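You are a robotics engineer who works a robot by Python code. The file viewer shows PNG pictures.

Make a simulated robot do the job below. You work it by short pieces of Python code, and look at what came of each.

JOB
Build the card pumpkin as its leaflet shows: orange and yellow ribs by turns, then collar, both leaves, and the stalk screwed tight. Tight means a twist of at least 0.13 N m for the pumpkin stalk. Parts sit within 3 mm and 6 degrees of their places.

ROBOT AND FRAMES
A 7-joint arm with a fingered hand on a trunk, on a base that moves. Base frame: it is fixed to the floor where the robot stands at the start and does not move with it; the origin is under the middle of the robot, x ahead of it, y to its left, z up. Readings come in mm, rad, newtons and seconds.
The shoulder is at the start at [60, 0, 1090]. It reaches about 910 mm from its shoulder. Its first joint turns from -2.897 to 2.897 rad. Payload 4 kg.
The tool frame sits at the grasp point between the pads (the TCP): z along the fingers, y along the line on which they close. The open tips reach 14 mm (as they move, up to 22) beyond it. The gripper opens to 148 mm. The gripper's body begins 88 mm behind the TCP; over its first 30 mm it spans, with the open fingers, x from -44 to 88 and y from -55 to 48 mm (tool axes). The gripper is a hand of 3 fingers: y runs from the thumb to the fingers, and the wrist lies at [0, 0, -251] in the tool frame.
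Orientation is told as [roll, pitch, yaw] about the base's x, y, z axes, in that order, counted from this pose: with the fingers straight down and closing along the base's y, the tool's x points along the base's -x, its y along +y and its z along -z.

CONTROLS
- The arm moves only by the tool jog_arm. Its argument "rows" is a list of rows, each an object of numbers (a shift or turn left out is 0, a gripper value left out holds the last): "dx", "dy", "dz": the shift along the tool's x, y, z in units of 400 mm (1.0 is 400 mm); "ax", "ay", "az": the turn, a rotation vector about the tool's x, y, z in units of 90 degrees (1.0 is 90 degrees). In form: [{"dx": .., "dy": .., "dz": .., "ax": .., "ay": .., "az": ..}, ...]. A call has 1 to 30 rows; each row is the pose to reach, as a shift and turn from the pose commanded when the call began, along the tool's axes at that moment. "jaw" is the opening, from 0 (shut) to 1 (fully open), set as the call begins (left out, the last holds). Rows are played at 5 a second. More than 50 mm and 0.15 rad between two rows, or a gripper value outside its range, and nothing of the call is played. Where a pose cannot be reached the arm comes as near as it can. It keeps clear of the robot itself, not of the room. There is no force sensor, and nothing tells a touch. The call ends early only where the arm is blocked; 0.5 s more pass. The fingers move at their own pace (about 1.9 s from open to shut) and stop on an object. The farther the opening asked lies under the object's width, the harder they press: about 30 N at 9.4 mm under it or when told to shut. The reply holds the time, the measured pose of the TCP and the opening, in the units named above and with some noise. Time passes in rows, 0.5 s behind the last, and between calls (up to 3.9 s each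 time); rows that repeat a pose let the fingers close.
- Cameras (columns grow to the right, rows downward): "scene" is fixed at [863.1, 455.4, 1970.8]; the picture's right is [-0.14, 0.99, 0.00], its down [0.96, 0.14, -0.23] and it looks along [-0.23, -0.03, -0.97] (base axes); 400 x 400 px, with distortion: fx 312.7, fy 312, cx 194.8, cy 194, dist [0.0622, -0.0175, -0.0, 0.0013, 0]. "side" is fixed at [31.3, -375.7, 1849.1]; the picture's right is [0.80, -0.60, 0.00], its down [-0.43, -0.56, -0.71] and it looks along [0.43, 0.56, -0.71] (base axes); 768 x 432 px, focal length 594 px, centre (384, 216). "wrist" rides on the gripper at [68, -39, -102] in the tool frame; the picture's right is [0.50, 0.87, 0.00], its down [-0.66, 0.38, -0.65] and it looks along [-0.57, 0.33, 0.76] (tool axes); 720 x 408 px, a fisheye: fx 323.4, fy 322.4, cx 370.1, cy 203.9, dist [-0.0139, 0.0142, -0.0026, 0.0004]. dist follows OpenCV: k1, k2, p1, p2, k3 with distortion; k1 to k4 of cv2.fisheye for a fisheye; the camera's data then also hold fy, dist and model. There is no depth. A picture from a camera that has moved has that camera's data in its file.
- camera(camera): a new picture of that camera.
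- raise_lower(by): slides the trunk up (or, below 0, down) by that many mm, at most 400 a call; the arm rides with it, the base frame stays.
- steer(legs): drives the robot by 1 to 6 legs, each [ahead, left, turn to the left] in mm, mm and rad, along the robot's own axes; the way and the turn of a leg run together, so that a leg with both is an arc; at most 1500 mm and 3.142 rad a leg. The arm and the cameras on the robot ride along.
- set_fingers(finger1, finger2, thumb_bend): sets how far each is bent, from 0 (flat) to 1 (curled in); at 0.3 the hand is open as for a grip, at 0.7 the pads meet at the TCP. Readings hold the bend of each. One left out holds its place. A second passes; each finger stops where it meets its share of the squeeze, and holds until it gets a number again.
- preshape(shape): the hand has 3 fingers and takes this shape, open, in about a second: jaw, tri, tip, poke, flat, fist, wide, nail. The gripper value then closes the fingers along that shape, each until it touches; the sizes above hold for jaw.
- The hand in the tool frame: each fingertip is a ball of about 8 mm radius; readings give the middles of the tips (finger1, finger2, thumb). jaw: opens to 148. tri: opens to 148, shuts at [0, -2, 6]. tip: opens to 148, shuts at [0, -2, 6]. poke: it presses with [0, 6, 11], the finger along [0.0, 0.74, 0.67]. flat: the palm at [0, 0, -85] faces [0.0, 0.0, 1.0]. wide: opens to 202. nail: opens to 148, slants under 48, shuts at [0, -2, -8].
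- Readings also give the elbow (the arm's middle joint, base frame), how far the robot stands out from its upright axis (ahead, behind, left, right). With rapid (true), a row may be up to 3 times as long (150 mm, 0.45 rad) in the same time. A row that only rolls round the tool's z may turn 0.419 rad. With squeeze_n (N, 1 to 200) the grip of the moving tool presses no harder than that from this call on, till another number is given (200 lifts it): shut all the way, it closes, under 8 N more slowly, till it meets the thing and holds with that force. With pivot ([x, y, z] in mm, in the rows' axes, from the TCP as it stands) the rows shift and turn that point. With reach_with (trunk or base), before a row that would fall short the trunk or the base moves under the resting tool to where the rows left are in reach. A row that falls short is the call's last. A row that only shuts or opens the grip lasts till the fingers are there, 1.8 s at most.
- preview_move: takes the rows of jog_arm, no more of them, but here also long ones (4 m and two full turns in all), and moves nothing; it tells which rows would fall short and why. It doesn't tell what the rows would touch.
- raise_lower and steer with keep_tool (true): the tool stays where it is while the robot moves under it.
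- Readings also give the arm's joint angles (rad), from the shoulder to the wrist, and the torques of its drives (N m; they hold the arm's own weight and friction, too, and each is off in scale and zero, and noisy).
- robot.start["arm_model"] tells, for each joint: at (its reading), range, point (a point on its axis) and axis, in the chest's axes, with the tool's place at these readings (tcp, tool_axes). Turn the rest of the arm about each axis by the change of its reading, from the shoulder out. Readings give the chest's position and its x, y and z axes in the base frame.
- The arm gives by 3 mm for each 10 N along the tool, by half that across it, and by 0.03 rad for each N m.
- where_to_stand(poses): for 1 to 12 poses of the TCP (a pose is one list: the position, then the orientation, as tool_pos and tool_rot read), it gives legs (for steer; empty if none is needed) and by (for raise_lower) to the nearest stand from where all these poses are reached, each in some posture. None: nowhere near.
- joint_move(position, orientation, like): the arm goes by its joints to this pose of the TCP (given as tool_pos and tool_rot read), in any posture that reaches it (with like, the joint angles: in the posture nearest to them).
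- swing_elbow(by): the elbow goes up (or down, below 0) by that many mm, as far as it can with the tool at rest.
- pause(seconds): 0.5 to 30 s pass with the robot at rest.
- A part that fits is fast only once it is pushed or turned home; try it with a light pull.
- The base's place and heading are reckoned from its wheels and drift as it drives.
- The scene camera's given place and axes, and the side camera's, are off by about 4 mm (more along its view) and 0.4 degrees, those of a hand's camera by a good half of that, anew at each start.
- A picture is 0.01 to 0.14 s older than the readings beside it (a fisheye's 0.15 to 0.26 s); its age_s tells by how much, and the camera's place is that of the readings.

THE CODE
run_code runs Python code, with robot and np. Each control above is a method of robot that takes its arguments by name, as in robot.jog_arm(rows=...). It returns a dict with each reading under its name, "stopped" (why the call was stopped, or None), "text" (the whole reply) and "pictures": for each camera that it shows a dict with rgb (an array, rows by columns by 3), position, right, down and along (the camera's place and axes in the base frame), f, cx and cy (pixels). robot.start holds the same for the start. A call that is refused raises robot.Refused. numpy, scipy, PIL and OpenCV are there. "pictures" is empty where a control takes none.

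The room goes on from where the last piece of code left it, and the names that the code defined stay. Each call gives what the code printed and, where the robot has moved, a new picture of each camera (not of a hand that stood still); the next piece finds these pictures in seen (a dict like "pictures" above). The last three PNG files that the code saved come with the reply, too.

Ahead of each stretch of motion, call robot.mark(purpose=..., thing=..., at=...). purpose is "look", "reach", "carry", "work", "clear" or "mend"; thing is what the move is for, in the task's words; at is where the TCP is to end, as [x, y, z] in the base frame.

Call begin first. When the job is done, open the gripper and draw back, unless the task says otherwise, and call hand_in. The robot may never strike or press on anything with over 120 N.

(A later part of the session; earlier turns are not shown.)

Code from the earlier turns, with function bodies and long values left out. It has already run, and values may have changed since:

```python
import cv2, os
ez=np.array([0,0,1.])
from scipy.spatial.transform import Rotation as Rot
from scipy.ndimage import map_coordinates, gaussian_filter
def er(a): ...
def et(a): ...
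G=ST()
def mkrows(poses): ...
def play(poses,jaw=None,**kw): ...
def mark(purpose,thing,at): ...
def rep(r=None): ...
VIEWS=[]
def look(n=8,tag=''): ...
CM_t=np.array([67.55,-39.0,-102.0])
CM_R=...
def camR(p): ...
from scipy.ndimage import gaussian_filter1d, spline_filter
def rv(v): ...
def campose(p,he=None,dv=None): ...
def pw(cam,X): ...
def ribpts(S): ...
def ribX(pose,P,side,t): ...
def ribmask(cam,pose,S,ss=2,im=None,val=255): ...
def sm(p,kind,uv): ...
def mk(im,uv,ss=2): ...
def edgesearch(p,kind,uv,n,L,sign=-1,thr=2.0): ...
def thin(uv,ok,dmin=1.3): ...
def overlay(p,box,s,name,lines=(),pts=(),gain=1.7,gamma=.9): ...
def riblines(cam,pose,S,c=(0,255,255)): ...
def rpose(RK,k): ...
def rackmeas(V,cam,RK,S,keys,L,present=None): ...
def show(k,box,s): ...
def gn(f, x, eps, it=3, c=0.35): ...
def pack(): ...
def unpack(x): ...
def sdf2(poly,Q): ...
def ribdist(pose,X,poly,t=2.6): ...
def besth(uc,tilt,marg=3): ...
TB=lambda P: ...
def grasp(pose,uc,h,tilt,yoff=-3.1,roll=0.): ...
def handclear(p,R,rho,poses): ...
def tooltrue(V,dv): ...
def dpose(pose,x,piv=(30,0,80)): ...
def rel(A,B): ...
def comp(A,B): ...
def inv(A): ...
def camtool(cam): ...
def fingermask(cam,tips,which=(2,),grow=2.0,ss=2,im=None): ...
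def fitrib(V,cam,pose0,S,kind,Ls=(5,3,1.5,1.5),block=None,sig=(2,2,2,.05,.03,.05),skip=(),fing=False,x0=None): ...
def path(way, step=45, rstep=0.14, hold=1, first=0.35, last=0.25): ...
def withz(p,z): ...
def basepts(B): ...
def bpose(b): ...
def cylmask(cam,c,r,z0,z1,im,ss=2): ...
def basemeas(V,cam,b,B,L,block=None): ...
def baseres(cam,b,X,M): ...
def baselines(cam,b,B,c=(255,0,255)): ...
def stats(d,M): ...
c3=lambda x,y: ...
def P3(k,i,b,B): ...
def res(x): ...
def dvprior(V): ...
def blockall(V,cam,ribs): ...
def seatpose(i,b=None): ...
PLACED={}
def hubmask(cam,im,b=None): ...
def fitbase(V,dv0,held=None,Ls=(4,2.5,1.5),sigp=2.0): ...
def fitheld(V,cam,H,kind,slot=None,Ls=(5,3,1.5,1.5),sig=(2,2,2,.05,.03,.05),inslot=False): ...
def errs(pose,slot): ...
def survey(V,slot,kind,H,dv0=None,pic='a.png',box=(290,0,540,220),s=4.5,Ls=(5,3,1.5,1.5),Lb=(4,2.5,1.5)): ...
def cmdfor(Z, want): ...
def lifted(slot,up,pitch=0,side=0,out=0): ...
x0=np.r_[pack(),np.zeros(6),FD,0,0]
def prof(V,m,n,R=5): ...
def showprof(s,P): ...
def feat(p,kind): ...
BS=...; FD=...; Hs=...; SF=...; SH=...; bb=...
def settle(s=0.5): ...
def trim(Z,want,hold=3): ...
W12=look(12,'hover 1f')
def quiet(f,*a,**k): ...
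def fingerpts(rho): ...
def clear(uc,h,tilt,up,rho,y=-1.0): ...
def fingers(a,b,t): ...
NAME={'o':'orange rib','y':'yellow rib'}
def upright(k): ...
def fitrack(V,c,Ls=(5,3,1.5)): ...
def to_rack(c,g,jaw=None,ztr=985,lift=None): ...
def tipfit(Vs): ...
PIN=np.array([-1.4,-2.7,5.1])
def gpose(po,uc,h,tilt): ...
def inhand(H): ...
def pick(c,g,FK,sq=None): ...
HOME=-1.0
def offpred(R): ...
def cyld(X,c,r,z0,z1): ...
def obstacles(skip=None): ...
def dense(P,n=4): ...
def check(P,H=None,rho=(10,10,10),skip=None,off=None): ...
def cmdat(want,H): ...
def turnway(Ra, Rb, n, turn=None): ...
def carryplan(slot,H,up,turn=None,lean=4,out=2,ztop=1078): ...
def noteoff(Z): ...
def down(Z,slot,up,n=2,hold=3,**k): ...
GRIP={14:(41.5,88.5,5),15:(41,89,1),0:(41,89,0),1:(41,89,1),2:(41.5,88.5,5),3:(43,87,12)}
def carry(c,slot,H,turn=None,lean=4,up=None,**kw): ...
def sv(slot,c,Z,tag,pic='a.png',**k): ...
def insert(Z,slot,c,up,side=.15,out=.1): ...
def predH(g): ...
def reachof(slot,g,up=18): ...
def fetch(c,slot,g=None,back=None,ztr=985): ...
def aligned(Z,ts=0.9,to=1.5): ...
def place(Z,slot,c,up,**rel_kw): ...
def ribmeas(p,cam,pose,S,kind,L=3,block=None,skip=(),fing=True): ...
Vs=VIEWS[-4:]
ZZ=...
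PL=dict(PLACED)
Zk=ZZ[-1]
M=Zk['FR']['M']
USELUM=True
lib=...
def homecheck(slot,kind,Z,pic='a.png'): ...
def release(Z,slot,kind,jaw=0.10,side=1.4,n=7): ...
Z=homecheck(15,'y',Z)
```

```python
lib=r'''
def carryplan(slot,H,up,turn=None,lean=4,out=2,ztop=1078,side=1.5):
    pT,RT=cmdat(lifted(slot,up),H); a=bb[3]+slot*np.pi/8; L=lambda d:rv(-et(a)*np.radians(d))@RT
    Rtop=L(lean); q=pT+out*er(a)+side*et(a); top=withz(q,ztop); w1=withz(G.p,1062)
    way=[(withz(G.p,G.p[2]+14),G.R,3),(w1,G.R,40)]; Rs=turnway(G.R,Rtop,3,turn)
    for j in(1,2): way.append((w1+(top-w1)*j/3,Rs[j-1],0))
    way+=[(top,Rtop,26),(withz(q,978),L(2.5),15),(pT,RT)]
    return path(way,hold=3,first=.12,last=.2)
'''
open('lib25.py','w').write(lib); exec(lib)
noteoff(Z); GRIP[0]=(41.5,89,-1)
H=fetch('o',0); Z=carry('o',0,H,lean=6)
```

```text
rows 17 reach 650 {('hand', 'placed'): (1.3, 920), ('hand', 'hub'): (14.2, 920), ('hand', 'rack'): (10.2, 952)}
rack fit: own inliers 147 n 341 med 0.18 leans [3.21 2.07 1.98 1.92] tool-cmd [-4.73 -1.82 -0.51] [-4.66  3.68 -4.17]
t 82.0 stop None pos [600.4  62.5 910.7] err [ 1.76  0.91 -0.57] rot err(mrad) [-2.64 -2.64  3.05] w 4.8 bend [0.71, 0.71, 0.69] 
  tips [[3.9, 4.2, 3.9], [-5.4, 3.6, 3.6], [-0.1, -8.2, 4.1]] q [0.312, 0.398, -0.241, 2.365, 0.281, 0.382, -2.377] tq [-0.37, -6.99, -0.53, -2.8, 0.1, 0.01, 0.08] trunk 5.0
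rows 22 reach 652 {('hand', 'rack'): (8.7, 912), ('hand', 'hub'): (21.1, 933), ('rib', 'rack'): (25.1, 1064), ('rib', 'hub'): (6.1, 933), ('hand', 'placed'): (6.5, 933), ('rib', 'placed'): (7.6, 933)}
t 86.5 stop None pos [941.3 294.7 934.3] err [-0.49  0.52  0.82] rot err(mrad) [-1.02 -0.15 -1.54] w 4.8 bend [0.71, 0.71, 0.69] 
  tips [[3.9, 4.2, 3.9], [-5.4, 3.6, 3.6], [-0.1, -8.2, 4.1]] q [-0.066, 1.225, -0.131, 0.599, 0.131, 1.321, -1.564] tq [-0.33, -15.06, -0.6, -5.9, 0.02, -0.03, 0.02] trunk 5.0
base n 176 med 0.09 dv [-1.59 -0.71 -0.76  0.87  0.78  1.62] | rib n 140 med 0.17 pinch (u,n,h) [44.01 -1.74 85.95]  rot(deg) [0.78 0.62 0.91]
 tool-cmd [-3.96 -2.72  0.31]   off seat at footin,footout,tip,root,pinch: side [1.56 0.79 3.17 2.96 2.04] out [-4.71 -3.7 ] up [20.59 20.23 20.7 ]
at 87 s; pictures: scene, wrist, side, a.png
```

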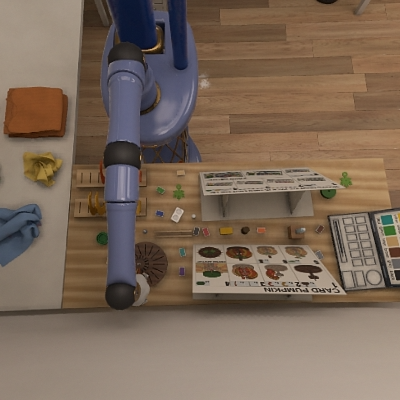

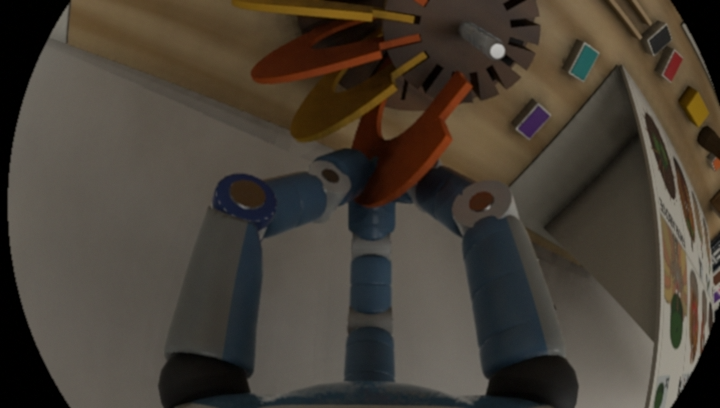

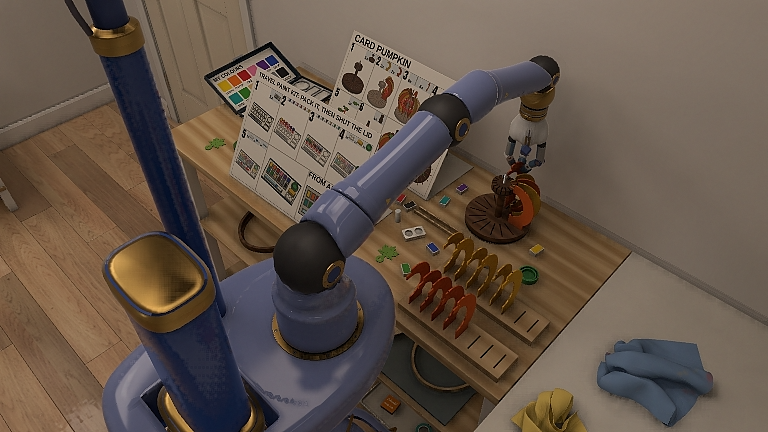

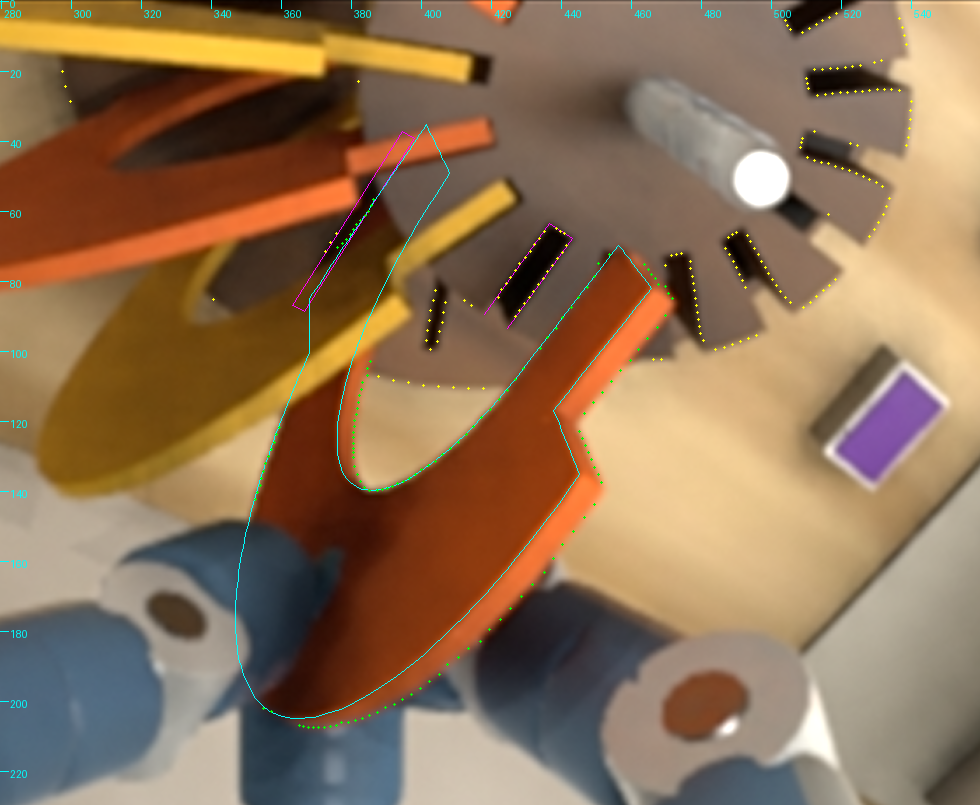

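```python
Z=place(Z,0,'o',5.0)
```

```text
move [ 4.   -1.26 -6.21] [13.7  -7.45 19.4 ]
base n 163 med 0.10 dv [ 0.43 -2.41 -0.62 -0.17  0.48  1.12] | rib n 127 med 0.17 pinch (u,n,h) [43.91 -1.81 86.04]  rot(deg) [0.81 0.58 0.93]
 tool-cmd [-3.15 -3.66  0.88]   off seat at footin,footout,tip,root,pinch: side [-0.85 -0.68 -0.97 -0.92 -0.75] out [0.7  0.84] up [14.5  14.44 14.51]
move [-0.83  0.77 -0.54] [-0.44 -1.36 -4.05]
base n 159 med 0.10 dv [-0.23 -1.65 -1.41  0.82  0.55  0.88] | rib n 129 med 0.17 pinch (u,n,h) [44.04 -1.64 85.86]  rot(deg) [0.75 0.68 1.06]
 tool-cmd [-3.08 -3.31  0.56]   off seat at footin,footout,tip,root,pinch: side [0.65 0.41 0.64 0.58 0.33] out [-0.11  0.11] up [13.86 13.77 13.88]
t 89.8 stop None pos [944.4 293.1 919.3] err [-0.55 -0.46  1.33] rot err(mrad) [1.42 3.93 0.07] w 4.8 bend [0.71, 0.71, 0.69] 
  tips [[3.9, 4.2, 3.9], [-5.4, 3.6, 3.6], [-0.1, -8.2, 4.1]] q [-0.052, 1.251, -0.117, 0.593, 0.134, 1.292, -1.597] tq [-0.08, -15.33, -0.48, -5.78, -0.02, -0.01, 0.03] trunk 5.0
base n 60 med 0.50 dv [ 0.44 -0.86 -1.09  0.79  1.29 -8.06] | rib n 96 med 0.11 pinch (u,n,h) [43.59 -2.22 86.57]  rot(deg) [0.98 0.08 1.23]
 tool-cmd [-2.85 -4.09  0.57]   off seat at footin,footout,tip,root,pinch: side [ 0.36 -0.15  0.69  0.55  0.  ] out [1.25 0.59] up [4.03 4.28 3.94]
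IN
t 91.5 stop None pos [943.5 296.1 918.1] err [-0.96 -1.1   0.13] rot err(mrad) [1.27 4.92 1.07] w 15.8 bend [0.67, 0.67, 0.66] 
  tips [[11.6, 8.3, 5.7], [-12.2, 8.1, 5.3], [-0.3, -14.7, 5.0]] q [-0.058, 1.253, -0.117, 0.59, 0.134, 1.292, -1.592] tq [-0.02, -14.89, -0.56, -5.98, 0.03, -0.02, 0.04] trunk 5.0
base n 150 med 0.07 dv [ 0.03 -1.76 -0.32 -0.19 -0.65  0.11] | rib n 77 med 0.11 pinch (u,n,h) [43.4   0.04 92.52]  rot(deg) [1.06 0.08 0.36]
 tool-cmd [-3.36 -4.38  0.02]   off seat at footin,footout,tip,root,pinch: side [0.17 0.73 0.37 0.51 1.07] out [1.15 0.28] up [-2.55 -2.23 -2.66]
finger clearance: neighbours [24.48 34.7   2.38] own [0.9  1.9  2.26]
HOME
at 92 s; pictures: scene, wrist, side, a.png
```

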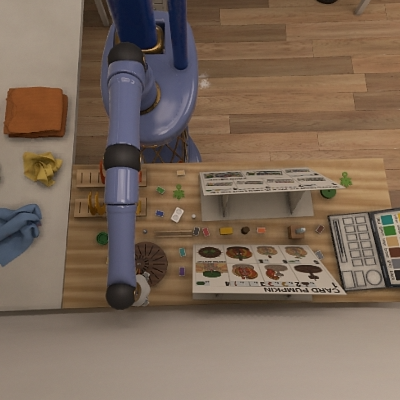

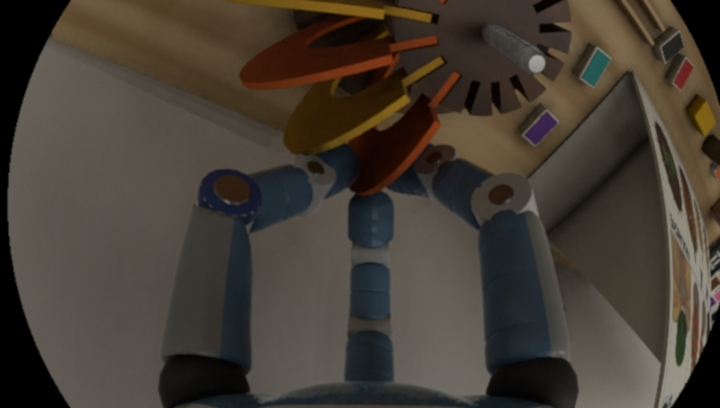

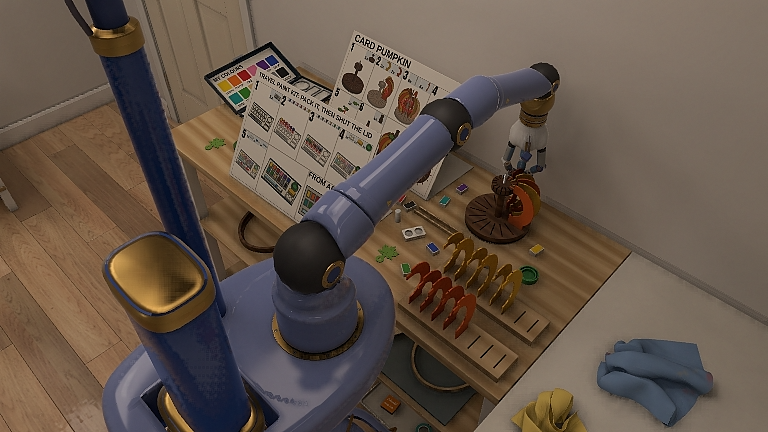

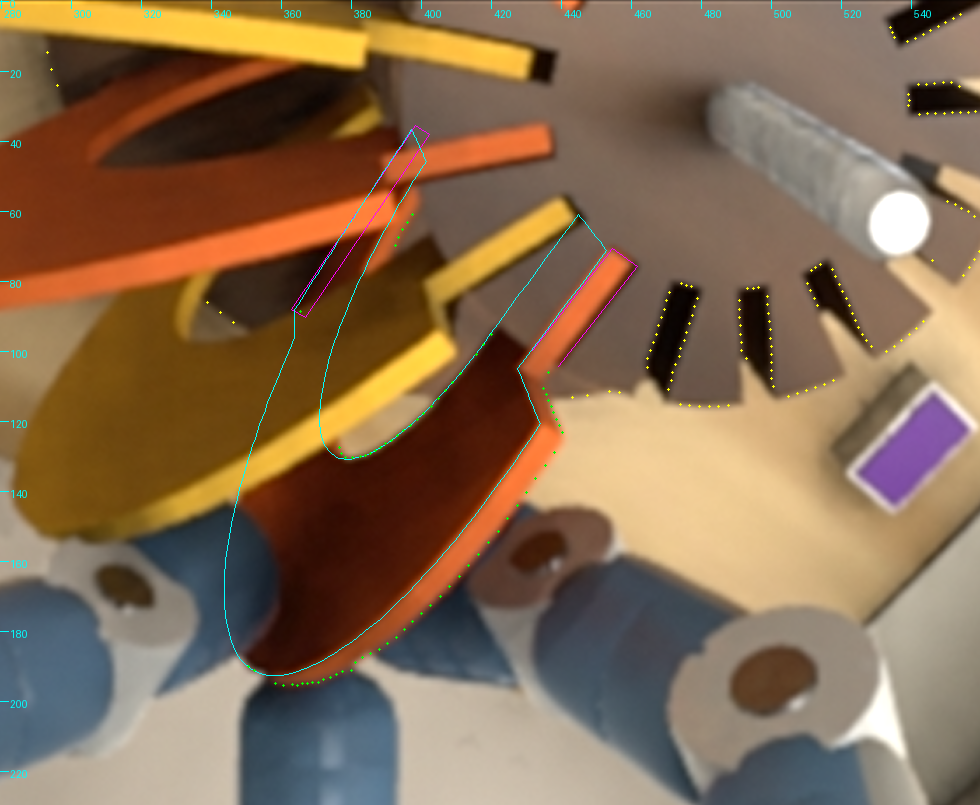

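```python
lib=r'''
PINP=dict(ph=29.5,pr=2.45,tw=2.6,tz=-0.2)
def extrapts(cam,Q):
    c=bb[:3]; v=(c-cam[0])*[1,1,0]; a0=np.arctan2(v[1],v[0]); X=[];N=[];T=[];K=[]
    for q in a0+np.radians(np.linspace(-80,80,17)): X.append(c+Q['pr']*er(q)+(BS['H']+Q['ph'])*ez);N.append(er(q));T.append(et(q));K.append('pintop')
    for s in(1,-1):
        q=a0+s*(np.pi/2+np.arcsin(Q['pr']/np.linalg.norm(v)))
        for z in np.linspace(3,26,12): X.append(c+Q['pr']*er(q)+(BS['H']+z)*ez);N.append(er(q));T.append(ez);K.append('pinside')
    for i,col in PLACED.items():
        a=bb[3]+i*np.pi/8
        for s in(1,-1):
            for r in np.linspace(19.8,26,7): X.append(c+r*er(a)+s*Q['tw']/2*et(a)+(BS['H']+Q['tz'])*ez);N.append(s*et(a));T.append(er(a));K.append('t'+col)
    return np.array(X),np.array(N),np.array(T),np.array(K)
def extrameas(V,cam,L,held):
    X,N,T,K=extrapts(cam,PINP); uv=pw(cam,X); tg=pw(cam,X+.2*T)-uv; tg/=np.linalg.norm(tg,axis=1,keepdims=True)
    n=np.c_[tg[:,1],-tg[:,0]]; n*=np.sign((n*(pw(cam,X+.2*N)-uv)).sum(1))[:,None]
    z=fingermask(cam,V['r']['fingertips'],(0,1,2))
    if held is not None: ribmask(cam,comp(camtool(cam),held),SF,im=z)
    z2=cylmask(cam,bb[:3],3,BS['H'],BS['H']+30,z.copy())
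    for i in PLACED:   # the part of a seated rib that stands above the hub
        P=np.array([[0,106.5],[0,117],[12,117.5],[25,115],[38,107],[25,106.5]])+[0,HOME]; q=np.vstack([pw(cam,ribX(seatpose(i),P,s,3.2)) for s in(1,-1)])
        cv2.fillConvexPoly(z2,cv2.convexHull(np.round(((q+.5)*2-.5)*16).astype(np.int32)),255,shift=4)
    ok=(uv[:,1]>4)&(uv[:,1]<404); pin=np.char.startswith(K,'pin')
    for k in(-3,0,3): ok&=np.where(pin,mk(z,uv+k*n),mk(z2,uv+k*n))==0
    if 'Fp' not in V:
        I=V['f32'].astype(float); Y=I@[.299,.587,.114]; V['Fp']=(I+(gaussian_filter(Y,1.1)-Y)[...,None])[...,2]-.68*(I+(gaussian_filter(Y,1.1)-Y)[...,None])[...,0]; V['Fps']=spline_filter(V['Fp'],3)
    d=np.zeros(len(X))
    for kk,fe,thr in(('pintop','p',2.5),('pinside','p',1.5),('to','o',3),('ty','y',3)):
        s=K==kk
        if s.any(): dd,g,b,fi,fo=edgesearch(V,fe,uv[s],n[s],L,-1,thr); d[s]=dd; ok[s]&=g&(fo<.5*fi+2)
    m=uv+d[:,None]*n; return dict(i=np.nonzero(ok)[0],m=m[ok],n=n[ok],name=K[ok],X=X[ok])
def fitbase(V,dv0,held=None,Ls=(4,2.5,1.5),sigp=2.0,notch=True,extra=True):
    x=np.r_[dv0,2.9,2.82]; dp=dvprior(V)
    for L in Ls:
        cam=campose(V,dv=x[:6]); ribs=[(seatpose(i),SH) for i in PLACED]
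        if held is not None: ribs.append((comp(camtool(cam),held),SF))
        M=basemeas(V,cam,bb,dict(BS,w=x[6],hw=x[7]),L,blockall(V,cam,ribs)); E=extrameas(V,cam,L,held)
        g=~(np.isin(M['name'],['notch','notchend','slot','slotend'])&(np.isin(M['slot'],list(PLACED))|(not notch))); M={a:b[g] for a,b in M.items()}
        def f(x):
            cam=campose(V,dv=x[:6])
            return np.r_[baseres(cam,bb,basepts(dict(BS,w=x[6],hw=x[7]))[0],M),((pw(cam,E['X'])-E['m'])*E['n']).sum(1)*(.5 if extra else 0)],np.r_[(x[:3]-dp[:3])/sigp,(x[3:6]-[.0007,0,0])/[.001,.001,.005],(x[6]-2.9)/.5,(x[7]-2.82)/.3]
        x,C=gn(f,x,1e-4,2,c=.35 if L<2.6 else 1.5)
    d=f(x)[0]; cam=campose(V,dv=x[:6]); M2=dict(M,m=np.vstack([M['m'],E['m']]))
    return dict(dv=x[:6],cam=cam,M=M2,d=d,w=x[6:],sd=np.sqrt(np.diag(C)),n=len(d),med=np.median(np.abs(d)),E=E,de=((pw(cam,E['X'])-E['m'])*E['n']).sum(1))
'''
open('lib26.py','w').write(lib); exec(lib)
order=[12,13,14,15,0]; PL=dict(PLACED); tests=[]
for V in VIEWS:
    t=V['tag'].split()
    if t[0] in('hover','trim') and t[1].rstrip('bcdef') in('1','13','14','15','0') and V['tag'] not in('hover 1','hover 1b','hover 1c','hover 13'): tests.append((V,12 if t[1].rstrip('bcdef')=='1' else int(t[1].rstrip('bc'))))
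obs=[]
for V,s in tests:
    PLACED.clear(); PLACED.update({i:PL[i] for i in order[:order.index(s)]}); cam=campose(V,dv=dvprior(V)); Hh=predH((41,89,{12:0,13:14,14:6}.get(s,0)))
    A=fitbase(V,dvprior(V),Hh,(5,3,1.5),extra=False); obs.append((A['cam'],A['E'],dict(PLACED))); print(V['tag'],A['n'],A['dv']*[1,1,1,1e3,1e3,1e3],stats(A['de'],A['E']))
PLACED.update(PL)
```

```text
hover 1d 413 [-1.11 -1.72  0.09  0.89 -0.01  0.94] {'pinside': (11, -1.3, 0.1), 'pintop': (17, 0.19, 0.57)}
hover 1e 413 [-1.13 -1.71  0.07  0.86 -0.02  0.88] {'pinside': (12, -1.36, 0.12), 'pintop': (17, 0.27, 0.58)}
hover 1f 414 [-0.19 -2.26 -0.71  0.87 -0.61  1.82] {'pinside': (13, -1.38, 0.14), 'pintop': (17, 0.33, 0.56)}
hover 13b 429 [ 0.02 -1.03 -0.18  0.36  0.06 -2.38] {'pinside': (17, -1.47, 0.08), 'pintop': (17, 0.41, 0.24), 'to': (14, -0.31, 0.24)}
hover 13c 407 [ 0.12 -0.8  -1.21  1.31 -0.96 -2.14] {'pinside': (12, -1.31, 0.09), 'pintop': (17, 0.38, 0.31), 'to': (14, -0.22, 0.38)}
hover 14 281 [-0.73 -1.95 -0.55  0.74 -0.46 -0.39] {'pinside': (17, -1.57, 0.07), 'pintop': (17, 0.56, 0.32), 'to': (14, -0.23, 0.37), 'ty': (14, -0.33, 0.3)}
trim 14 291 [-0.37 -1.99 -0.66  0.9  -0.22 -1.67] {'pinside': (11, -1.56, 0.06), 'pintop': (17, 0.53, 0.31), 'to': (14, -0.17, 0.41), 'ty': (14, -0.46, 0.3)}
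hover 15 258 [ 0.28 -1.39 -1.73  1.07  0.26 -0.82] {'pinside': (6, -1.51, 0.11), 'pintop': (17, 0.85, 0.21), 'to': (28, -0.36, 0.4), 'ty': (14, -0.31, 0.49)}
trim 15 255 [ 0.01 -1.58 -1.22  1.12  0.06  1.44] {'pinside': (13, -1.55, 0.1), 'pintop': (17, 0.49, 0.38), 'to': (28, -0.37, 0.45), 'ty': (7, 0.35, 0.6)}
trim 15 247 [-0.52  0.73 -1.28  0.96  0.1   1.68] {'pinside': (5, -1.51, 0.12), 'pintop': (17, 0.73, 0.17), 'to': (28, -0.4, 0.44), 'ty': (9, 0.24, 0.54)}
trim 15 251 [-0.   -0.53 -0.62  0.81 -0.37  0.78] {'pinside': (3, -1.49, 0.16), 'pintop': (17, 0.65, 0.41), 'to': (28, -0.36, 0.42), 'ty': (10, -0.26, 0.49)}
trim 15 252 [-1.05 -2.16 -1.25  0.79  0.24 -0.08] {'pinside': (5, -1.6, 0.02), 'pintop': (17, 0.79, 0.31), 'to': (28, -0.36, 0.46), 'ty': (9, 0.27, 0.58)}
hover 0 242 [-1.62 -0.72 -0.76  0.91  0.53  1.53] {'pinside': (6, -1.32, 0.11), 'pintop': (17, 1.11, 0.14), 'to': (10, -0.49, 0.2), 'ty': (24, -0.04, 0.51)}
trim 0 235 [ 0.39 -2.48 -0.66  0.49  0.16  1.09] {'pinside': (3, -1.39, 0.19), 'pintop': (17, 1.09, 0.23), 'to': (14, -0.39, 0.26), 'ty': (28, -0.33, 0.48)}
trim 0 225 [-0.32 -1.74 -1.38  1.13  0.22 -0.15] {'pinside': (1, -1.49, 0.0), 'pintop': (17, 1.0, 0.23), 'to': (14, -0.38, 0.28), 'ty': (28, -0.26, 0.5)}
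at 92 s; pictures: none, as the robot has not moved
```

```python
src=open('lib26.py').read()
src=src.replace("PINP=dict(ph=29.5,pr=2.45,tw=2.6,tz=-0.2)","PINP=dict(ph=29.5,pr=2.3,ps=2.95,tw=2.8,tz=-0.2)").replace("X.append(c+Q['pr']*er(q)+(BS['H']+z)*ez)","X.append(c+Q['ps']*er(q)+(BS['H']+z)*ez)")
open('lib26.py','w').write(src); exec(src)
obs=[]
for V,s in tests:
    if V['tag']=='hover 1e': continue
    PLACED.clear(); PLACED.update({i:PL[i] for i in order[:order.index(s)]}); Hh=predH((41,89,{12:0,13:14,14:6}.get(s,0)))
    A=fitbase(V,dvprior(V),Hh,(5,3,1.5),extra=False); M=dict(A['M']); M['m']=M['m'][:len(M['i'])]; obs.append((V,A['dv'],M,A['E'],dict(PLACED),A['cam']))
bk=['ri','ro','H','Rh','hi','hw','w']; pk=['ph','pr','ps','tw','tz']; BS0=dict(BS); nv=len(obs)
def f(x):
    global BS
    BS=dict(BS0,**dict(zip(bk,x[:7]))); Q=dict(zip(pk,x[7:12])); X=basepts(BS)[0]; D=x[15:].reshape(nv,6); o=[]; pr=[]; cache={}
    for (V,_,M,E,pl,c0),d in zip(obs,D):
        PLACED.clear(); PLACED.update(pl); cam=campose(V,dv=d); XE=extrapts(c0,Q)[0][E['i']]
        o+=[baseres(cam,bb,X,M),.6*((pw(cam,XE)-E['m'])*E['n']).sum(1)]; pr+=[(d[:3]-dvprior(V)[:3]-x[12:15])/.7,(d[3:]-[.0007,0,0])/[.001,.001,.003]]
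    return np.concatenate(o),np.r_[np.concatenate(pr),(x[:12]-x0[:12])/1.0]
x0=np.r_[[BS[k] for k in bk],[PINP[k] for k in pk],0,-1.5,-.8,np.array([o[1] for o in obs]).ravel()]
x,C=gn(f,x0,1e-4,2); f(x); PINP=dict(zip(pk,x[7:12])); PLACED.clear(); PLACED.update(PL)
print({k:round(float(v),2) for k,v in BS.items()},{k:round(float(v),2) for k,v in PINP.items()},x[12:15],np.sqrt(np.diag(C))[:12])
print((x[15:]-x0[15:]).reshape(nv,6)*[1,1,1,1e3,1e3,1e3])
V=VIEWS[-1]; del PLACED[0]
for k in(dict(),dict(notch=False)):
    A=fitbase(V,dvprior(V),Z['H'],(5,3,1.5),**k); print(A['n'],A['dv']*[1,1,1,1e3,1e3,1e3],A['sd'][:6]*[1,1,1,1e3,1e3,1e3],stats(A['de'],A['E']))
Y=homecheck(0,'o',Z)
```

```text
{'Rd': 79.22, 'ri': 29.95, 'ro': 71.08, 'w': 2.45, 'H': 105.5, 'Rh': 27.58, 'hi': 15.97, 'hw': 2.78, 'ph': 29.46, 'pr': 2.5} {'ph': 29.59, 'pr': 2.2, 'ps': 2.98, 'tw': 2.8, 'tz': -0.14} [-0.48 -1.34 -1.13] [0.1  0.1  0.12 0.03 0.02 0.01 0.03 0.12 0.05 0.02 0.03 0.08]
[[ 0.08  0.04 -0.03 -0.14  0.25 -0.14]
 [ 0.08  0.05 -0.02 -0.16  0.27 -0.18]
 [ 0.02  0.05  0.01 -0.12  0.03  0.22]
 [-0.02  0.05  0.07 -0.21 -0.12  0.32]
 [-0.02  0.06  0.   -0.07 -0.01 -0.45]
 [-0.04  0.04  0.01 -0.06 -0.19 -0.22]
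 [-0.05  0.1   0.   -0.31  0.   -0.89]
 [-0.11  0.12 -0.04 -0.37 -0.46 -1.2 ]
 [-0.07  0.06 -0.03  0.06 -0.31 -0.75]
 [-0.07  0.09 -0.04 -0.1  -0.36 -0.63]
 [-0.08  0.12 -0.01 -0.48 -0.25 -0.99]
 [ 0.01  0.14 -0.04 -0.48  0.14 -0.15]
 [-0.04  0.18 -0.04 -0.66 -0.2  -0.14]
 [-0.    0.17 -0.05 -0.55 -0.04  0.3 ]]
230 [ 0.06 -1.68 -0.33 -0.22 -0.44  0.51] [0.1  0.1  0.11 0.83 0.74 1.12] {'pinside': (24, -0.32, 0.28), 'pintop': (17, 0.42, 0.2), 'to': (12, -0.1, 0.28), 'ty': (27, -0.22, 0.6)}
124 [-0.09 -1.47 -0.62 -0.16 -0.71 -1.84] [0.16 0.16 0.21 0.85 0.8  3.  ] {'pinside': (24, -0.2, 0.23), 'pintop': (17, 0.27, 0.27), 'to': (12, -0.04, 0.17), 'ty': (27, 0.03, 0.53)}
base n 231 med 0.12 dv [ 0.05 -1.67 -0.34 -0.24 -0.53  0.54] | rib n 75 med 0.12 pinch (u,n,h) [43.38  0.02 92.57]  rot(deg) [1.07 0.05 0.36]
 tool-cmd [-3.37 -4.28 -0.01]   off seat at footin,footout,tip,root,pinch: side [0.26 0.84 0.47 0.63 1.2 ] out [1.21 0.3 ] up [-2.64 -2.31 -2.76]
finger clearance: neighbours [24.57 34.8   2.44] own [0.87 1.88 2.28]
HOME
at 92 s; pictures: a.png
```

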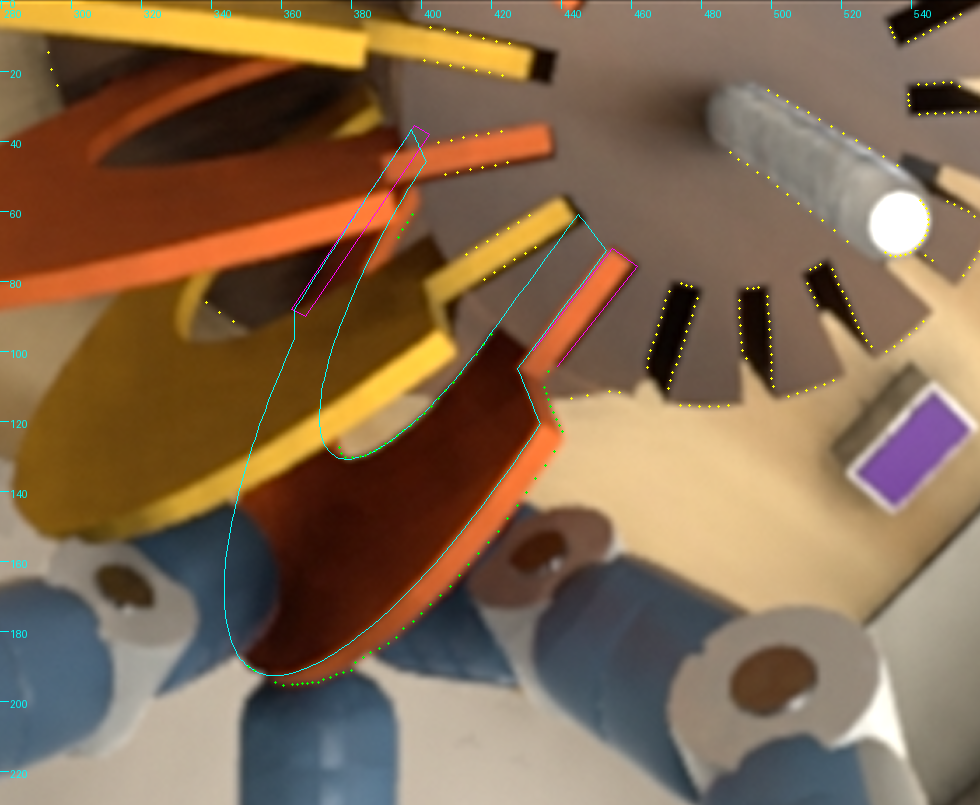

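```python
lib=r'''
def dvfrom(V,T):
    t,R=campose(V); Rc=T[1]@CM_R; return np.r_[T[0]+T[1]@CM_t-t,Rot.from_matrix(Rc@R.T).as_rotvec()]
def dvguess(V): return dvprior(V)+np.array([-.5,-1.3,-.9,0,0,0])+DVB
DVB=np.zeros(6)
def sv(slot,c,Z,tag,pic='a.png',**k):
    V=look(12,'%s %d'%(tag,slot)); T=comp(comp(V['cmd'],inv(Z['cmd'])),Z['T']); dv=(dvfrom(V,T)+dvguess(V))/2
    Y=survey(V,slot,c,Z['H'],dv,pic=pic,box=(280,0,560,230),s=3.5,**k); assert Y['FB']['med']<.25; return Y
def carry(c,slot,H,turn=None,lean=4,up=None,**kw):
    P=carryplan(slot,H,FD+6 if up is None else up,turn,lean,**kw); w,re=check(P,H); t=robot.preview_move(rows=mkrows(P[:30]))['text']
    assert t.startswith('every row'),t
    assert re<659 and min(v[0] for k,v in w.items() if k[0]=='rib')>4
    mark('carry',NAME[c],P[-1][0]-18*ez); play(P); rep()
    V=look(12,'hover %d'%slot); Z=survey(V,slot,c,H,dvguess(V),pic='a.png',box=(280,0,560,230),s=3.5,Ls=(8,5,3,1.5,1.5),Lb=(5,3,1.5)); assert Z['FB']['med']<.25 and Z['FR']['med']<.3 and Z['FR']['n']>70
    noteoff(Z); return Z
def homecheck(slot,kind,Z,pic='a.png'):
    V=look(8,'released %d'%slot); FB=fitbase(V,dvguess(V),Z['H'],(5,3,1.5)); H=rel(camtool(FB['cam']),lifted(slot,HOME+1.5,out=.2))
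    Y=survey(V,slot,kind,H,FB['dv'],pic=pic,box=(280,0,560,230),s=3.5,Ls=(6,4,2,1.5),Lb=(1.5,))
    T=Y['T']; rho=[np.hypot(*t[:2]) for t in V['r']['fingertips']]; Tp=T[0]+T[1]@(PIN-[0,-3.1,5.6])
    print('finger clearance: neighbours',handclear(Tp,T[1],rho,[seatpose(i) for i in PLACED if i!=slot]),'own',handclear(Tp,T[1],rho,[Y['pose']]))
    Y['home']=Y['E'][:3,2].max()<0.3
    if Y['home']: PLACED[slot]=kind
    print('HOME' if Y['home'] else 'NOT HOME'); return Y
'''
open('lib27.py','w').write(lib); exec(lib)
ROFF=np.array([-3.2,-2.6,-.8]); GRIP[1]=(41,89,0)
H=fetch('y',1); Z=carry('y',1,H,lean=6,out=3.5); Z=place(Z,1,'y',5.0)
```

```text
rows 15 reach 655 {('hand', 'placed'): (1.6, 918), ('hand', 'hub'): (15.2, 918), ('hand', 'rack'): (10.9, 953)}
rack fit: own inliers 150 n 357 med 0.18 leans [ 3.16 -1.25  2.03 -1.22] tool-cmd [-3.11 -3.17  1.17] [-6.45  3.18 -1.69]
t 97.1 stop None pos [708.3  81.2 909.9] err [-1.77  0.44  0.28] rot err(mrad) [ 1.41 -1.64 -4.05] w 2.3 bend [0.71, 0.71, 0.69] 
  tips [[5.6, 4.1, 4.3], [-4.7, 3.9, 5.0], [-0.5, -10.0, 6.1]] q [0.25, 0.583, -0.171, 1.99, 0.188, 0.579, -2.128] tq [-0.03, -9.35, -0.42, -3.8, 0.13, -0.1, 0.02] trunk 5.0
rows 20 reach 652 {('hand', 'rack'): (-0.8, 910), ('hand', 'hub'): (21.1, 933), ('rib', 'rack'): (17.1, 1044), ('rib', 'hub'): (5.9, 933), ('hand', 'placed'): (6.3, 933), ('rib', 'placed'): (7.5, 933)}
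t 101.3 stop None pos [932.5 319.8 931.3] err [ 0.21  0.1  -1.56] rot err(mrad) [ 4.99 -3.45  0.06] w 3.2 bend [0.71, 0.71, 0.69] 
  tips [[4.8, 3.8, 3.8], [-4.7, 3.2, 5.1], [0.2, -8.5, 5.1]] q [-0.08, 1.237, -0.044, 0.579, 0.045, 1.339, -1.895] tq [-0.2, -15.17, -0.18, -5.68, 0.01, -0.12, 0.08] trunk 5.0
base n 269 med 0.11 dv [-0.11 -1.46 -0.89  0.23  0.11  0.94] | rib n 125 med 0.14 pinch (u,n,h) [40.94 -1.02 85.83]  rot(deg) [ 0.74 -0.18  0.98]
 tool-cmd [-0.74 -5.13 -1.53]   off seat at footin,footout,tip,root,pinch: side [-2.58 -3.24 -1.24 -1.42 -2.2 ] out [0.51 1.35] up [18.15 17.84 18.24]
move [-2.32  1.37 -3.85] [12.86 -1.45 16.48]
base n 250 med 0.10 dv [-0.1  -1.21 -1.4   0.26 -0.71  0.61] | rib n 121 med 0.16 pinch (u,n,h) [40.95 -1.02 85.89]  rot(deg) [ 0.81 -0.12  1.02]
 tool-cmd [-1.62 -4.3  -1.51]   off seat at footin,footout,tip,root,pinch: side [0.96 1.04 1.26 1.28 1.33] out [-1.01 -0.3 ] up [14.19 13.93 14.28]
move [ 0.97 -0.83  0.01] [ 5.96 -4.27 -1.9 ]
base n 255 med 0.10 dv [-0.78 -1.54 -1.51  0.78 -1.14  2.72] | rib n 119 med 0.14 pinch (u,n,h) [40.99 -0.95 85.77]  rot(deg) [ 0.7  -0.14  1.08]
 tool-cmd [-2.26 -4.39 -1.24]   off seat at footin,footout,tip,root,pinch: side [0.44 0.49 0.24 0.25 0.32] out [-0.25 -0.55] up [14.21 14.33 14.17]
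t 104.6 stop None pos [932.  320.6 918.6] err [ 0.41  0.17 -1.07] rot err(mrad) [ 2.84 -2.71  3.53] w 3.2 bend [0.71, 0.71, 0.69] 
  tips [[4.8, 3.8, 3.8], [-4.7, 3.2, 5.1], [0.2, -8.5, 5.1]] q [-0.075, 1.229, -0.031, 0.639, 0.049, 1.283, -1.918] tq [-0.11, -15.11, -0.27, -5.85, 0.0, 0.02, 0.03] trunk 5.0
base n 248 med 0.10 dv [-0.66 -2.09 -0.51 -0.09 -0.39  1.84] | rib n 77 med 0.13 pinch (u,n,h) [40.68 -1.29 86.34]  rot(deg) [ 0.9  -0.26  0.96]
 tool-cmd [-2.18 -3.97 -1.47]   off seat at footin,footout,tip,root,pinch: side [0.59 0.69 0.68 0.71 0.81] out [1.05 0.67] up [4.04 4.18 3.99]
IN
t 106.1 stop None pos [930.1 322.1 917.8] err [-0.55  0.05 -1.87] rot err(mrad) [ 2.84 -2.71  3.53] w 13.9 bend [0.67, 0.67, 0.66] 
  tips [[11.3, 6.6, 4.9], [-12.0, 7.4, 6.3], [0.0, -14.7, 6.1]] q [-0.079, 1.223, -0.031, 0.648, 0.049, 1.278, -1.915] tq [-0.14, -14.63, -0.15, -5.85, 0.03, -0.01, 0.07] trunk 5.0
base n 243 med 0.11 dv [-0.26 -1.65  0.2  -0.25  0.59  0.68] | rib n 70 med 0.09 pinch (u,n,h) [41.3   0.9  92.18]  rot(deg) [ 0.95 -0.46  0.9 ]
 tool-cmd [-2.47 -3.58 -1.73]   off seat at footin,footout,tip,root,pinch: side [0.55 0.67 0.82 0.85 0.95] out [0.87 0.02] up [-2.24 -1.92 -2.35]
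finger clearance: neighbours [24.09 33.97  1.43] own [1.06 1.99 1.4 ]
HOME
at 106 s; pictures: scene, wrist, side, a.png
```

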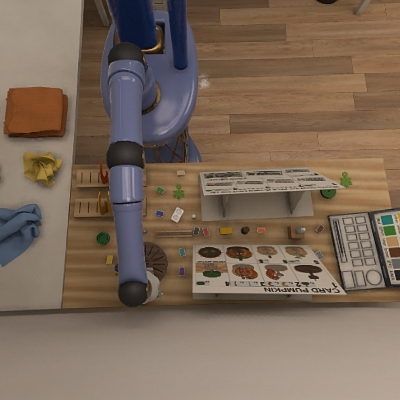

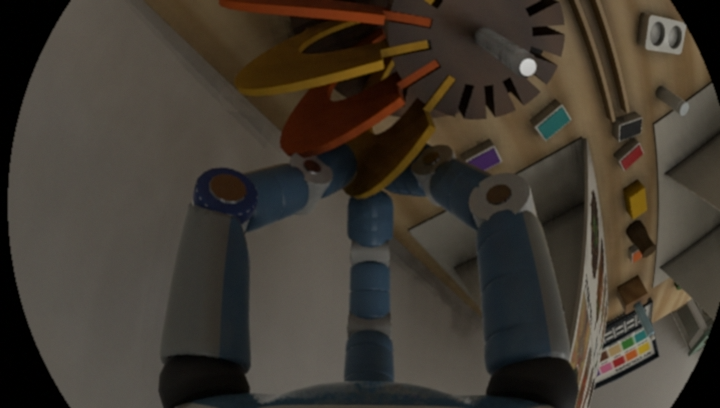

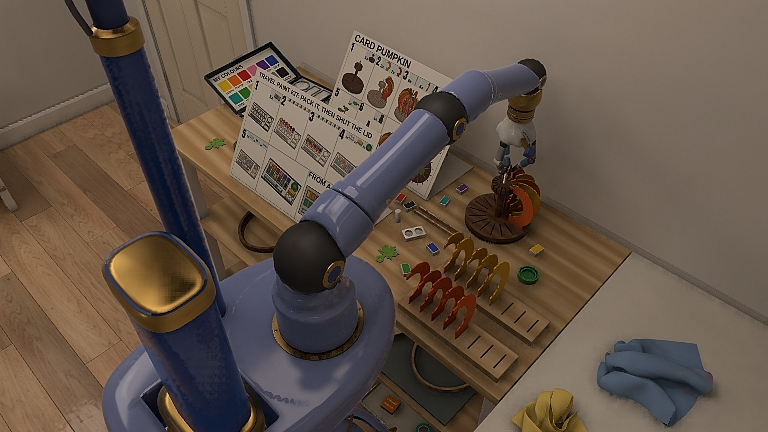

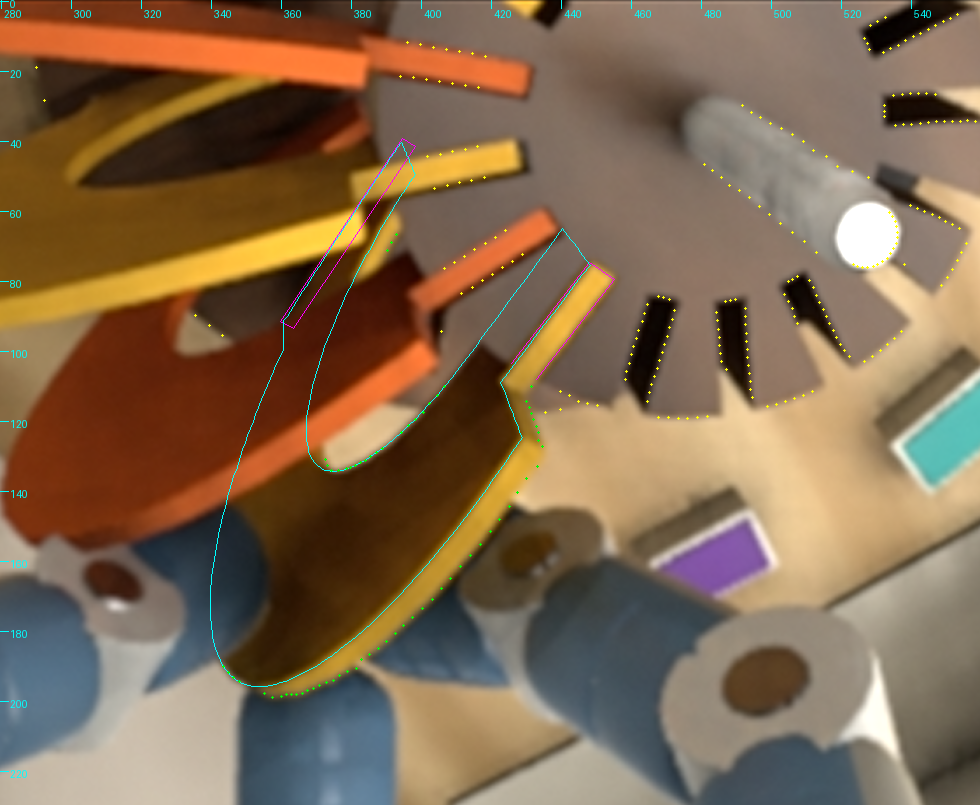

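```python
import inspect, os
import re,ast
def lastdef(name):
    out=None
    for i in range(1,60):
        f=f'lib{i}.py'
        if not os.path.exists(f): continue
        s=open(f).read()
        try: t=ast.parse(s)
        except: continue
        for n in t.body:
            if isinstance(n,(ast.FunctionDef,ast.ClassDef)) and n.name==name: out=(f,ast.get_source_segment(s,n))
    return out
for n in ['fetch','carry','place','insert','release','homecheck','path','turnway','check','reachof','cmdfor','offpred','fitheld']:
    d=lastdef(n); print('#',n,d[0] if d else None); print(d[1] if d else '')
```

```text
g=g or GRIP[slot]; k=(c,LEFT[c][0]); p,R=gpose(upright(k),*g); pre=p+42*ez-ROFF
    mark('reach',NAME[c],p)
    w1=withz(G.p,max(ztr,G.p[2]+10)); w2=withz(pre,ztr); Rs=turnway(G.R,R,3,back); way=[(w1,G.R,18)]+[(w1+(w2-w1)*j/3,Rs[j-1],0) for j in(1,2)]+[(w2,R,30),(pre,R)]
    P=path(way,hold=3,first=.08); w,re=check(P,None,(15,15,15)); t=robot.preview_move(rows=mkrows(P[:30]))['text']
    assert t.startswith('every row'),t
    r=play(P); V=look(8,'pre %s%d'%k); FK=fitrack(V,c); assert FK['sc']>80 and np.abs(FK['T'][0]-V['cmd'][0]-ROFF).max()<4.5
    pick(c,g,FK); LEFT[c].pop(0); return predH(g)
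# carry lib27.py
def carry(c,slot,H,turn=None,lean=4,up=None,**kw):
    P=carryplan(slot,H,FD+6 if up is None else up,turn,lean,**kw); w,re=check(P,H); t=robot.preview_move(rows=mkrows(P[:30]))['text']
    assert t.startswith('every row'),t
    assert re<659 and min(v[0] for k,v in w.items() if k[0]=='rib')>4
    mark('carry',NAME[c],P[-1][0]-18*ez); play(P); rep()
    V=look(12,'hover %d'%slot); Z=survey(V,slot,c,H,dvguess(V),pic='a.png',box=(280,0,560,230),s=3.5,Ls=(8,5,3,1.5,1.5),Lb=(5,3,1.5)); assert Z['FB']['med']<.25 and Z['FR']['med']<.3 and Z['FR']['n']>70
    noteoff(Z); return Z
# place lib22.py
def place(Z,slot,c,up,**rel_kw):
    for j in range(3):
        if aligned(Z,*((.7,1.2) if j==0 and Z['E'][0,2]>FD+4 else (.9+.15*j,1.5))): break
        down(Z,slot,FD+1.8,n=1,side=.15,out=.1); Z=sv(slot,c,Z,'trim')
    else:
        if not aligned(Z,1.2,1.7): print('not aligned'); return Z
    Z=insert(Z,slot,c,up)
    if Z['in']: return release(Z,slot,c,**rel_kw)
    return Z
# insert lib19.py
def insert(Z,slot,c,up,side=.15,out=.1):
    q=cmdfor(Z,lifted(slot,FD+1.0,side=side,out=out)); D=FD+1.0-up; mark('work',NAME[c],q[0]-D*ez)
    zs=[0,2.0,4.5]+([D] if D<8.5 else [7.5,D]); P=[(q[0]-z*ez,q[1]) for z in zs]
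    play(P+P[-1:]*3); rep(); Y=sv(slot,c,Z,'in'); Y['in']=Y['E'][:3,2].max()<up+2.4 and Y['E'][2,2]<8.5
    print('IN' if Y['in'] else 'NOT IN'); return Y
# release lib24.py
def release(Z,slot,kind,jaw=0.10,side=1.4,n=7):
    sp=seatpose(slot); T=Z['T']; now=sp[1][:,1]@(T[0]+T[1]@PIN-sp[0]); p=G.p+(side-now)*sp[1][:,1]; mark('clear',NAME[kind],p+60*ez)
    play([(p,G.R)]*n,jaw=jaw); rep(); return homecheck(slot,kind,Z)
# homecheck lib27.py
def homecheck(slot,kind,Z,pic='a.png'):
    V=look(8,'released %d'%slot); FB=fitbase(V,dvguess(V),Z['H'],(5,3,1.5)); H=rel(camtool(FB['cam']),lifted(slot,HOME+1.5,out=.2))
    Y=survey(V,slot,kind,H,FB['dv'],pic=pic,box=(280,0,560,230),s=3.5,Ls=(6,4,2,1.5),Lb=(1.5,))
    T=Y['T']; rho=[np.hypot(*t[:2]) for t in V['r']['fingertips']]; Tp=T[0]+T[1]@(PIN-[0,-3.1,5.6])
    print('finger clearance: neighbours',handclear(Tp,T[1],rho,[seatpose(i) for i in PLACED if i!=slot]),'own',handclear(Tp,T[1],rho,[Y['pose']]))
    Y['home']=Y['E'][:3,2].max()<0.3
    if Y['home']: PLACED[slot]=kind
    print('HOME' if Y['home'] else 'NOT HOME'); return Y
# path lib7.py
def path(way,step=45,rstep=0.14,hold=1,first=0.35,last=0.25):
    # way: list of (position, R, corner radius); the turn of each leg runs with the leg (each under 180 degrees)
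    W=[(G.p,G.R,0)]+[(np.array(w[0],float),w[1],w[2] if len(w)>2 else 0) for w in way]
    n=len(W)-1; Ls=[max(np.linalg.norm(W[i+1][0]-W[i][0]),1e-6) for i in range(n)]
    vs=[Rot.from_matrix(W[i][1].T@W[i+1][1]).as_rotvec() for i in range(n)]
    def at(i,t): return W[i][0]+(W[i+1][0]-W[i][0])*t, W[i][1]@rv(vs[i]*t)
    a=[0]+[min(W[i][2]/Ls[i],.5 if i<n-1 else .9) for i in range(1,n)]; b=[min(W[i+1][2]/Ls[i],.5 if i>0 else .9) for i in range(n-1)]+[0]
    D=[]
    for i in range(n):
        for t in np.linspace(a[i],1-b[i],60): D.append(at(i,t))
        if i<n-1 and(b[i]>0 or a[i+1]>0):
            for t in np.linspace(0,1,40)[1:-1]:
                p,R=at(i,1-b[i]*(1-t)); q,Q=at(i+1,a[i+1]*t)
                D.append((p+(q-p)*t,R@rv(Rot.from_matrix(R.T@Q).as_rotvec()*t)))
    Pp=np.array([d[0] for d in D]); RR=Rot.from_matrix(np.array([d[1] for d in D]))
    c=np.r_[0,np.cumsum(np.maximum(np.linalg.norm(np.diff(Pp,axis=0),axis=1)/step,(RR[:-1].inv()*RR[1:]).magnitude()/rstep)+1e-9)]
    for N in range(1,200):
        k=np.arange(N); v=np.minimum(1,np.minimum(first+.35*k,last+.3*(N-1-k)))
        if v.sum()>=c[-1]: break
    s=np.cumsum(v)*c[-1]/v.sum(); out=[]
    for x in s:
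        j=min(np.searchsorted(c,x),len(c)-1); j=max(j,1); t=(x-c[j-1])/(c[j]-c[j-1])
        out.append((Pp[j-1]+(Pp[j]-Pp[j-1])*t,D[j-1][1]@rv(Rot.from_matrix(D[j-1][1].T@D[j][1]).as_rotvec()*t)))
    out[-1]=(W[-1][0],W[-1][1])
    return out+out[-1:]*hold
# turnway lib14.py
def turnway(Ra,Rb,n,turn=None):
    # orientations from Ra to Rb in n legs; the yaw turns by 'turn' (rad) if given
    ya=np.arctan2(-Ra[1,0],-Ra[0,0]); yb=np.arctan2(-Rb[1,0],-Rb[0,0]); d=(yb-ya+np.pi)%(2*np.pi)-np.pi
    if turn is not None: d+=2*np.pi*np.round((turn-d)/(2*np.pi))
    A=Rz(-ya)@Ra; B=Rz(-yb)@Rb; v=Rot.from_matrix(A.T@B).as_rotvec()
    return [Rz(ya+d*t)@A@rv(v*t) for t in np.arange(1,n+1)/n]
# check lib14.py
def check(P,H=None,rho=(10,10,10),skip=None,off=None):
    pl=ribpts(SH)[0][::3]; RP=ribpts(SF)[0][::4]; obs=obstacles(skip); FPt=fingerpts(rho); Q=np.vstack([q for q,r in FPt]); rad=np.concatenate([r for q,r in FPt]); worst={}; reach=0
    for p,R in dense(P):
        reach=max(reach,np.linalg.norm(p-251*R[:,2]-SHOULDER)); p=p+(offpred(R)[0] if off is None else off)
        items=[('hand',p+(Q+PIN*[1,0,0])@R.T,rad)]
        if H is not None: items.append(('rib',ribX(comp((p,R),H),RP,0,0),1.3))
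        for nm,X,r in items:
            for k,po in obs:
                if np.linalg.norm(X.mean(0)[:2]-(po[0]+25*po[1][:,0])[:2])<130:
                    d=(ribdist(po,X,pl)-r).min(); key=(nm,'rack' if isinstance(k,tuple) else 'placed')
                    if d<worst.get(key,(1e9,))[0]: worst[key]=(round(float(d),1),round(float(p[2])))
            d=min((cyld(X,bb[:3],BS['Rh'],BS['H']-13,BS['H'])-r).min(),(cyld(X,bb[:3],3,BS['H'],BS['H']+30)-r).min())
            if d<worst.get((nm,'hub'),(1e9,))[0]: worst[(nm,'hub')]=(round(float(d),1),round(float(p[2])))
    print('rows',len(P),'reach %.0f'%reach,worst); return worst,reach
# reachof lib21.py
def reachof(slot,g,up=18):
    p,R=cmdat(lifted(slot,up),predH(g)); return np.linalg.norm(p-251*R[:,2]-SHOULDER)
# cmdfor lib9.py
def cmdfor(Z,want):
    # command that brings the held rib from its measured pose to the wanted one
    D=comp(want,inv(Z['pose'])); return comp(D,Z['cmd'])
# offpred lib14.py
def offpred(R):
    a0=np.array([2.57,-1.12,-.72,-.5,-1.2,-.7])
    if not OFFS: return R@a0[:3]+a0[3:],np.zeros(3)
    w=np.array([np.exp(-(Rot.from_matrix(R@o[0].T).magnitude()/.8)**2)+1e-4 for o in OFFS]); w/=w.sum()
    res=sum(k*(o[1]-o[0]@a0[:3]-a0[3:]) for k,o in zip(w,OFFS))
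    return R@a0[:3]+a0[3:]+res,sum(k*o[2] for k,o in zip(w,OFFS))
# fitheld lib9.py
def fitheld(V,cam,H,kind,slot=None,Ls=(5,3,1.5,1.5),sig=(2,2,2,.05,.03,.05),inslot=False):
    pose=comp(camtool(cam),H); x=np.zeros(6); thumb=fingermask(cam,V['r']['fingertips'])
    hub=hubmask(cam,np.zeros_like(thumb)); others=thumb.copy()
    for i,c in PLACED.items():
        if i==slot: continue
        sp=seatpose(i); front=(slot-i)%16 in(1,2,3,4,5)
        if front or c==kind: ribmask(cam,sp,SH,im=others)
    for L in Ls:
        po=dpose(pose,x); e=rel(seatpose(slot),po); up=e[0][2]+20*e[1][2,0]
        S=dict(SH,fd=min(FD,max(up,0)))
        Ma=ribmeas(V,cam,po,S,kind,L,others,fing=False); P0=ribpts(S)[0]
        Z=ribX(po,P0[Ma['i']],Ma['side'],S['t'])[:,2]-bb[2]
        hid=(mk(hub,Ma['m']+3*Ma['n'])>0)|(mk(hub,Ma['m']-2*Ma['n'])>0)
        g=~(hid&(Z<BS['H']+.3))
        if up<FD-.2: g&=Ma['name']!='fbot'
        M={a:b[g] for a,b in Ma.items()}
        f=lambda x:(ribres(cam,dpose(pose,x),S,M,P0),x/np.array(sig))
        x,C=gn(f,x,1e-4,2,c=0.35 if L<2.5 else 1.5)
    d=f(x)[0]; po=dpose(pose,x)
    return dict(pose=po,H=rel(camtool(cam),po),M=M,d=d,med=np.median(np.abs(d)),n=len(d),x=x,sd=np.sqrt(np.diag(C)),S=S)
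at 106 s; pictures: none, as the robot has not moved
```

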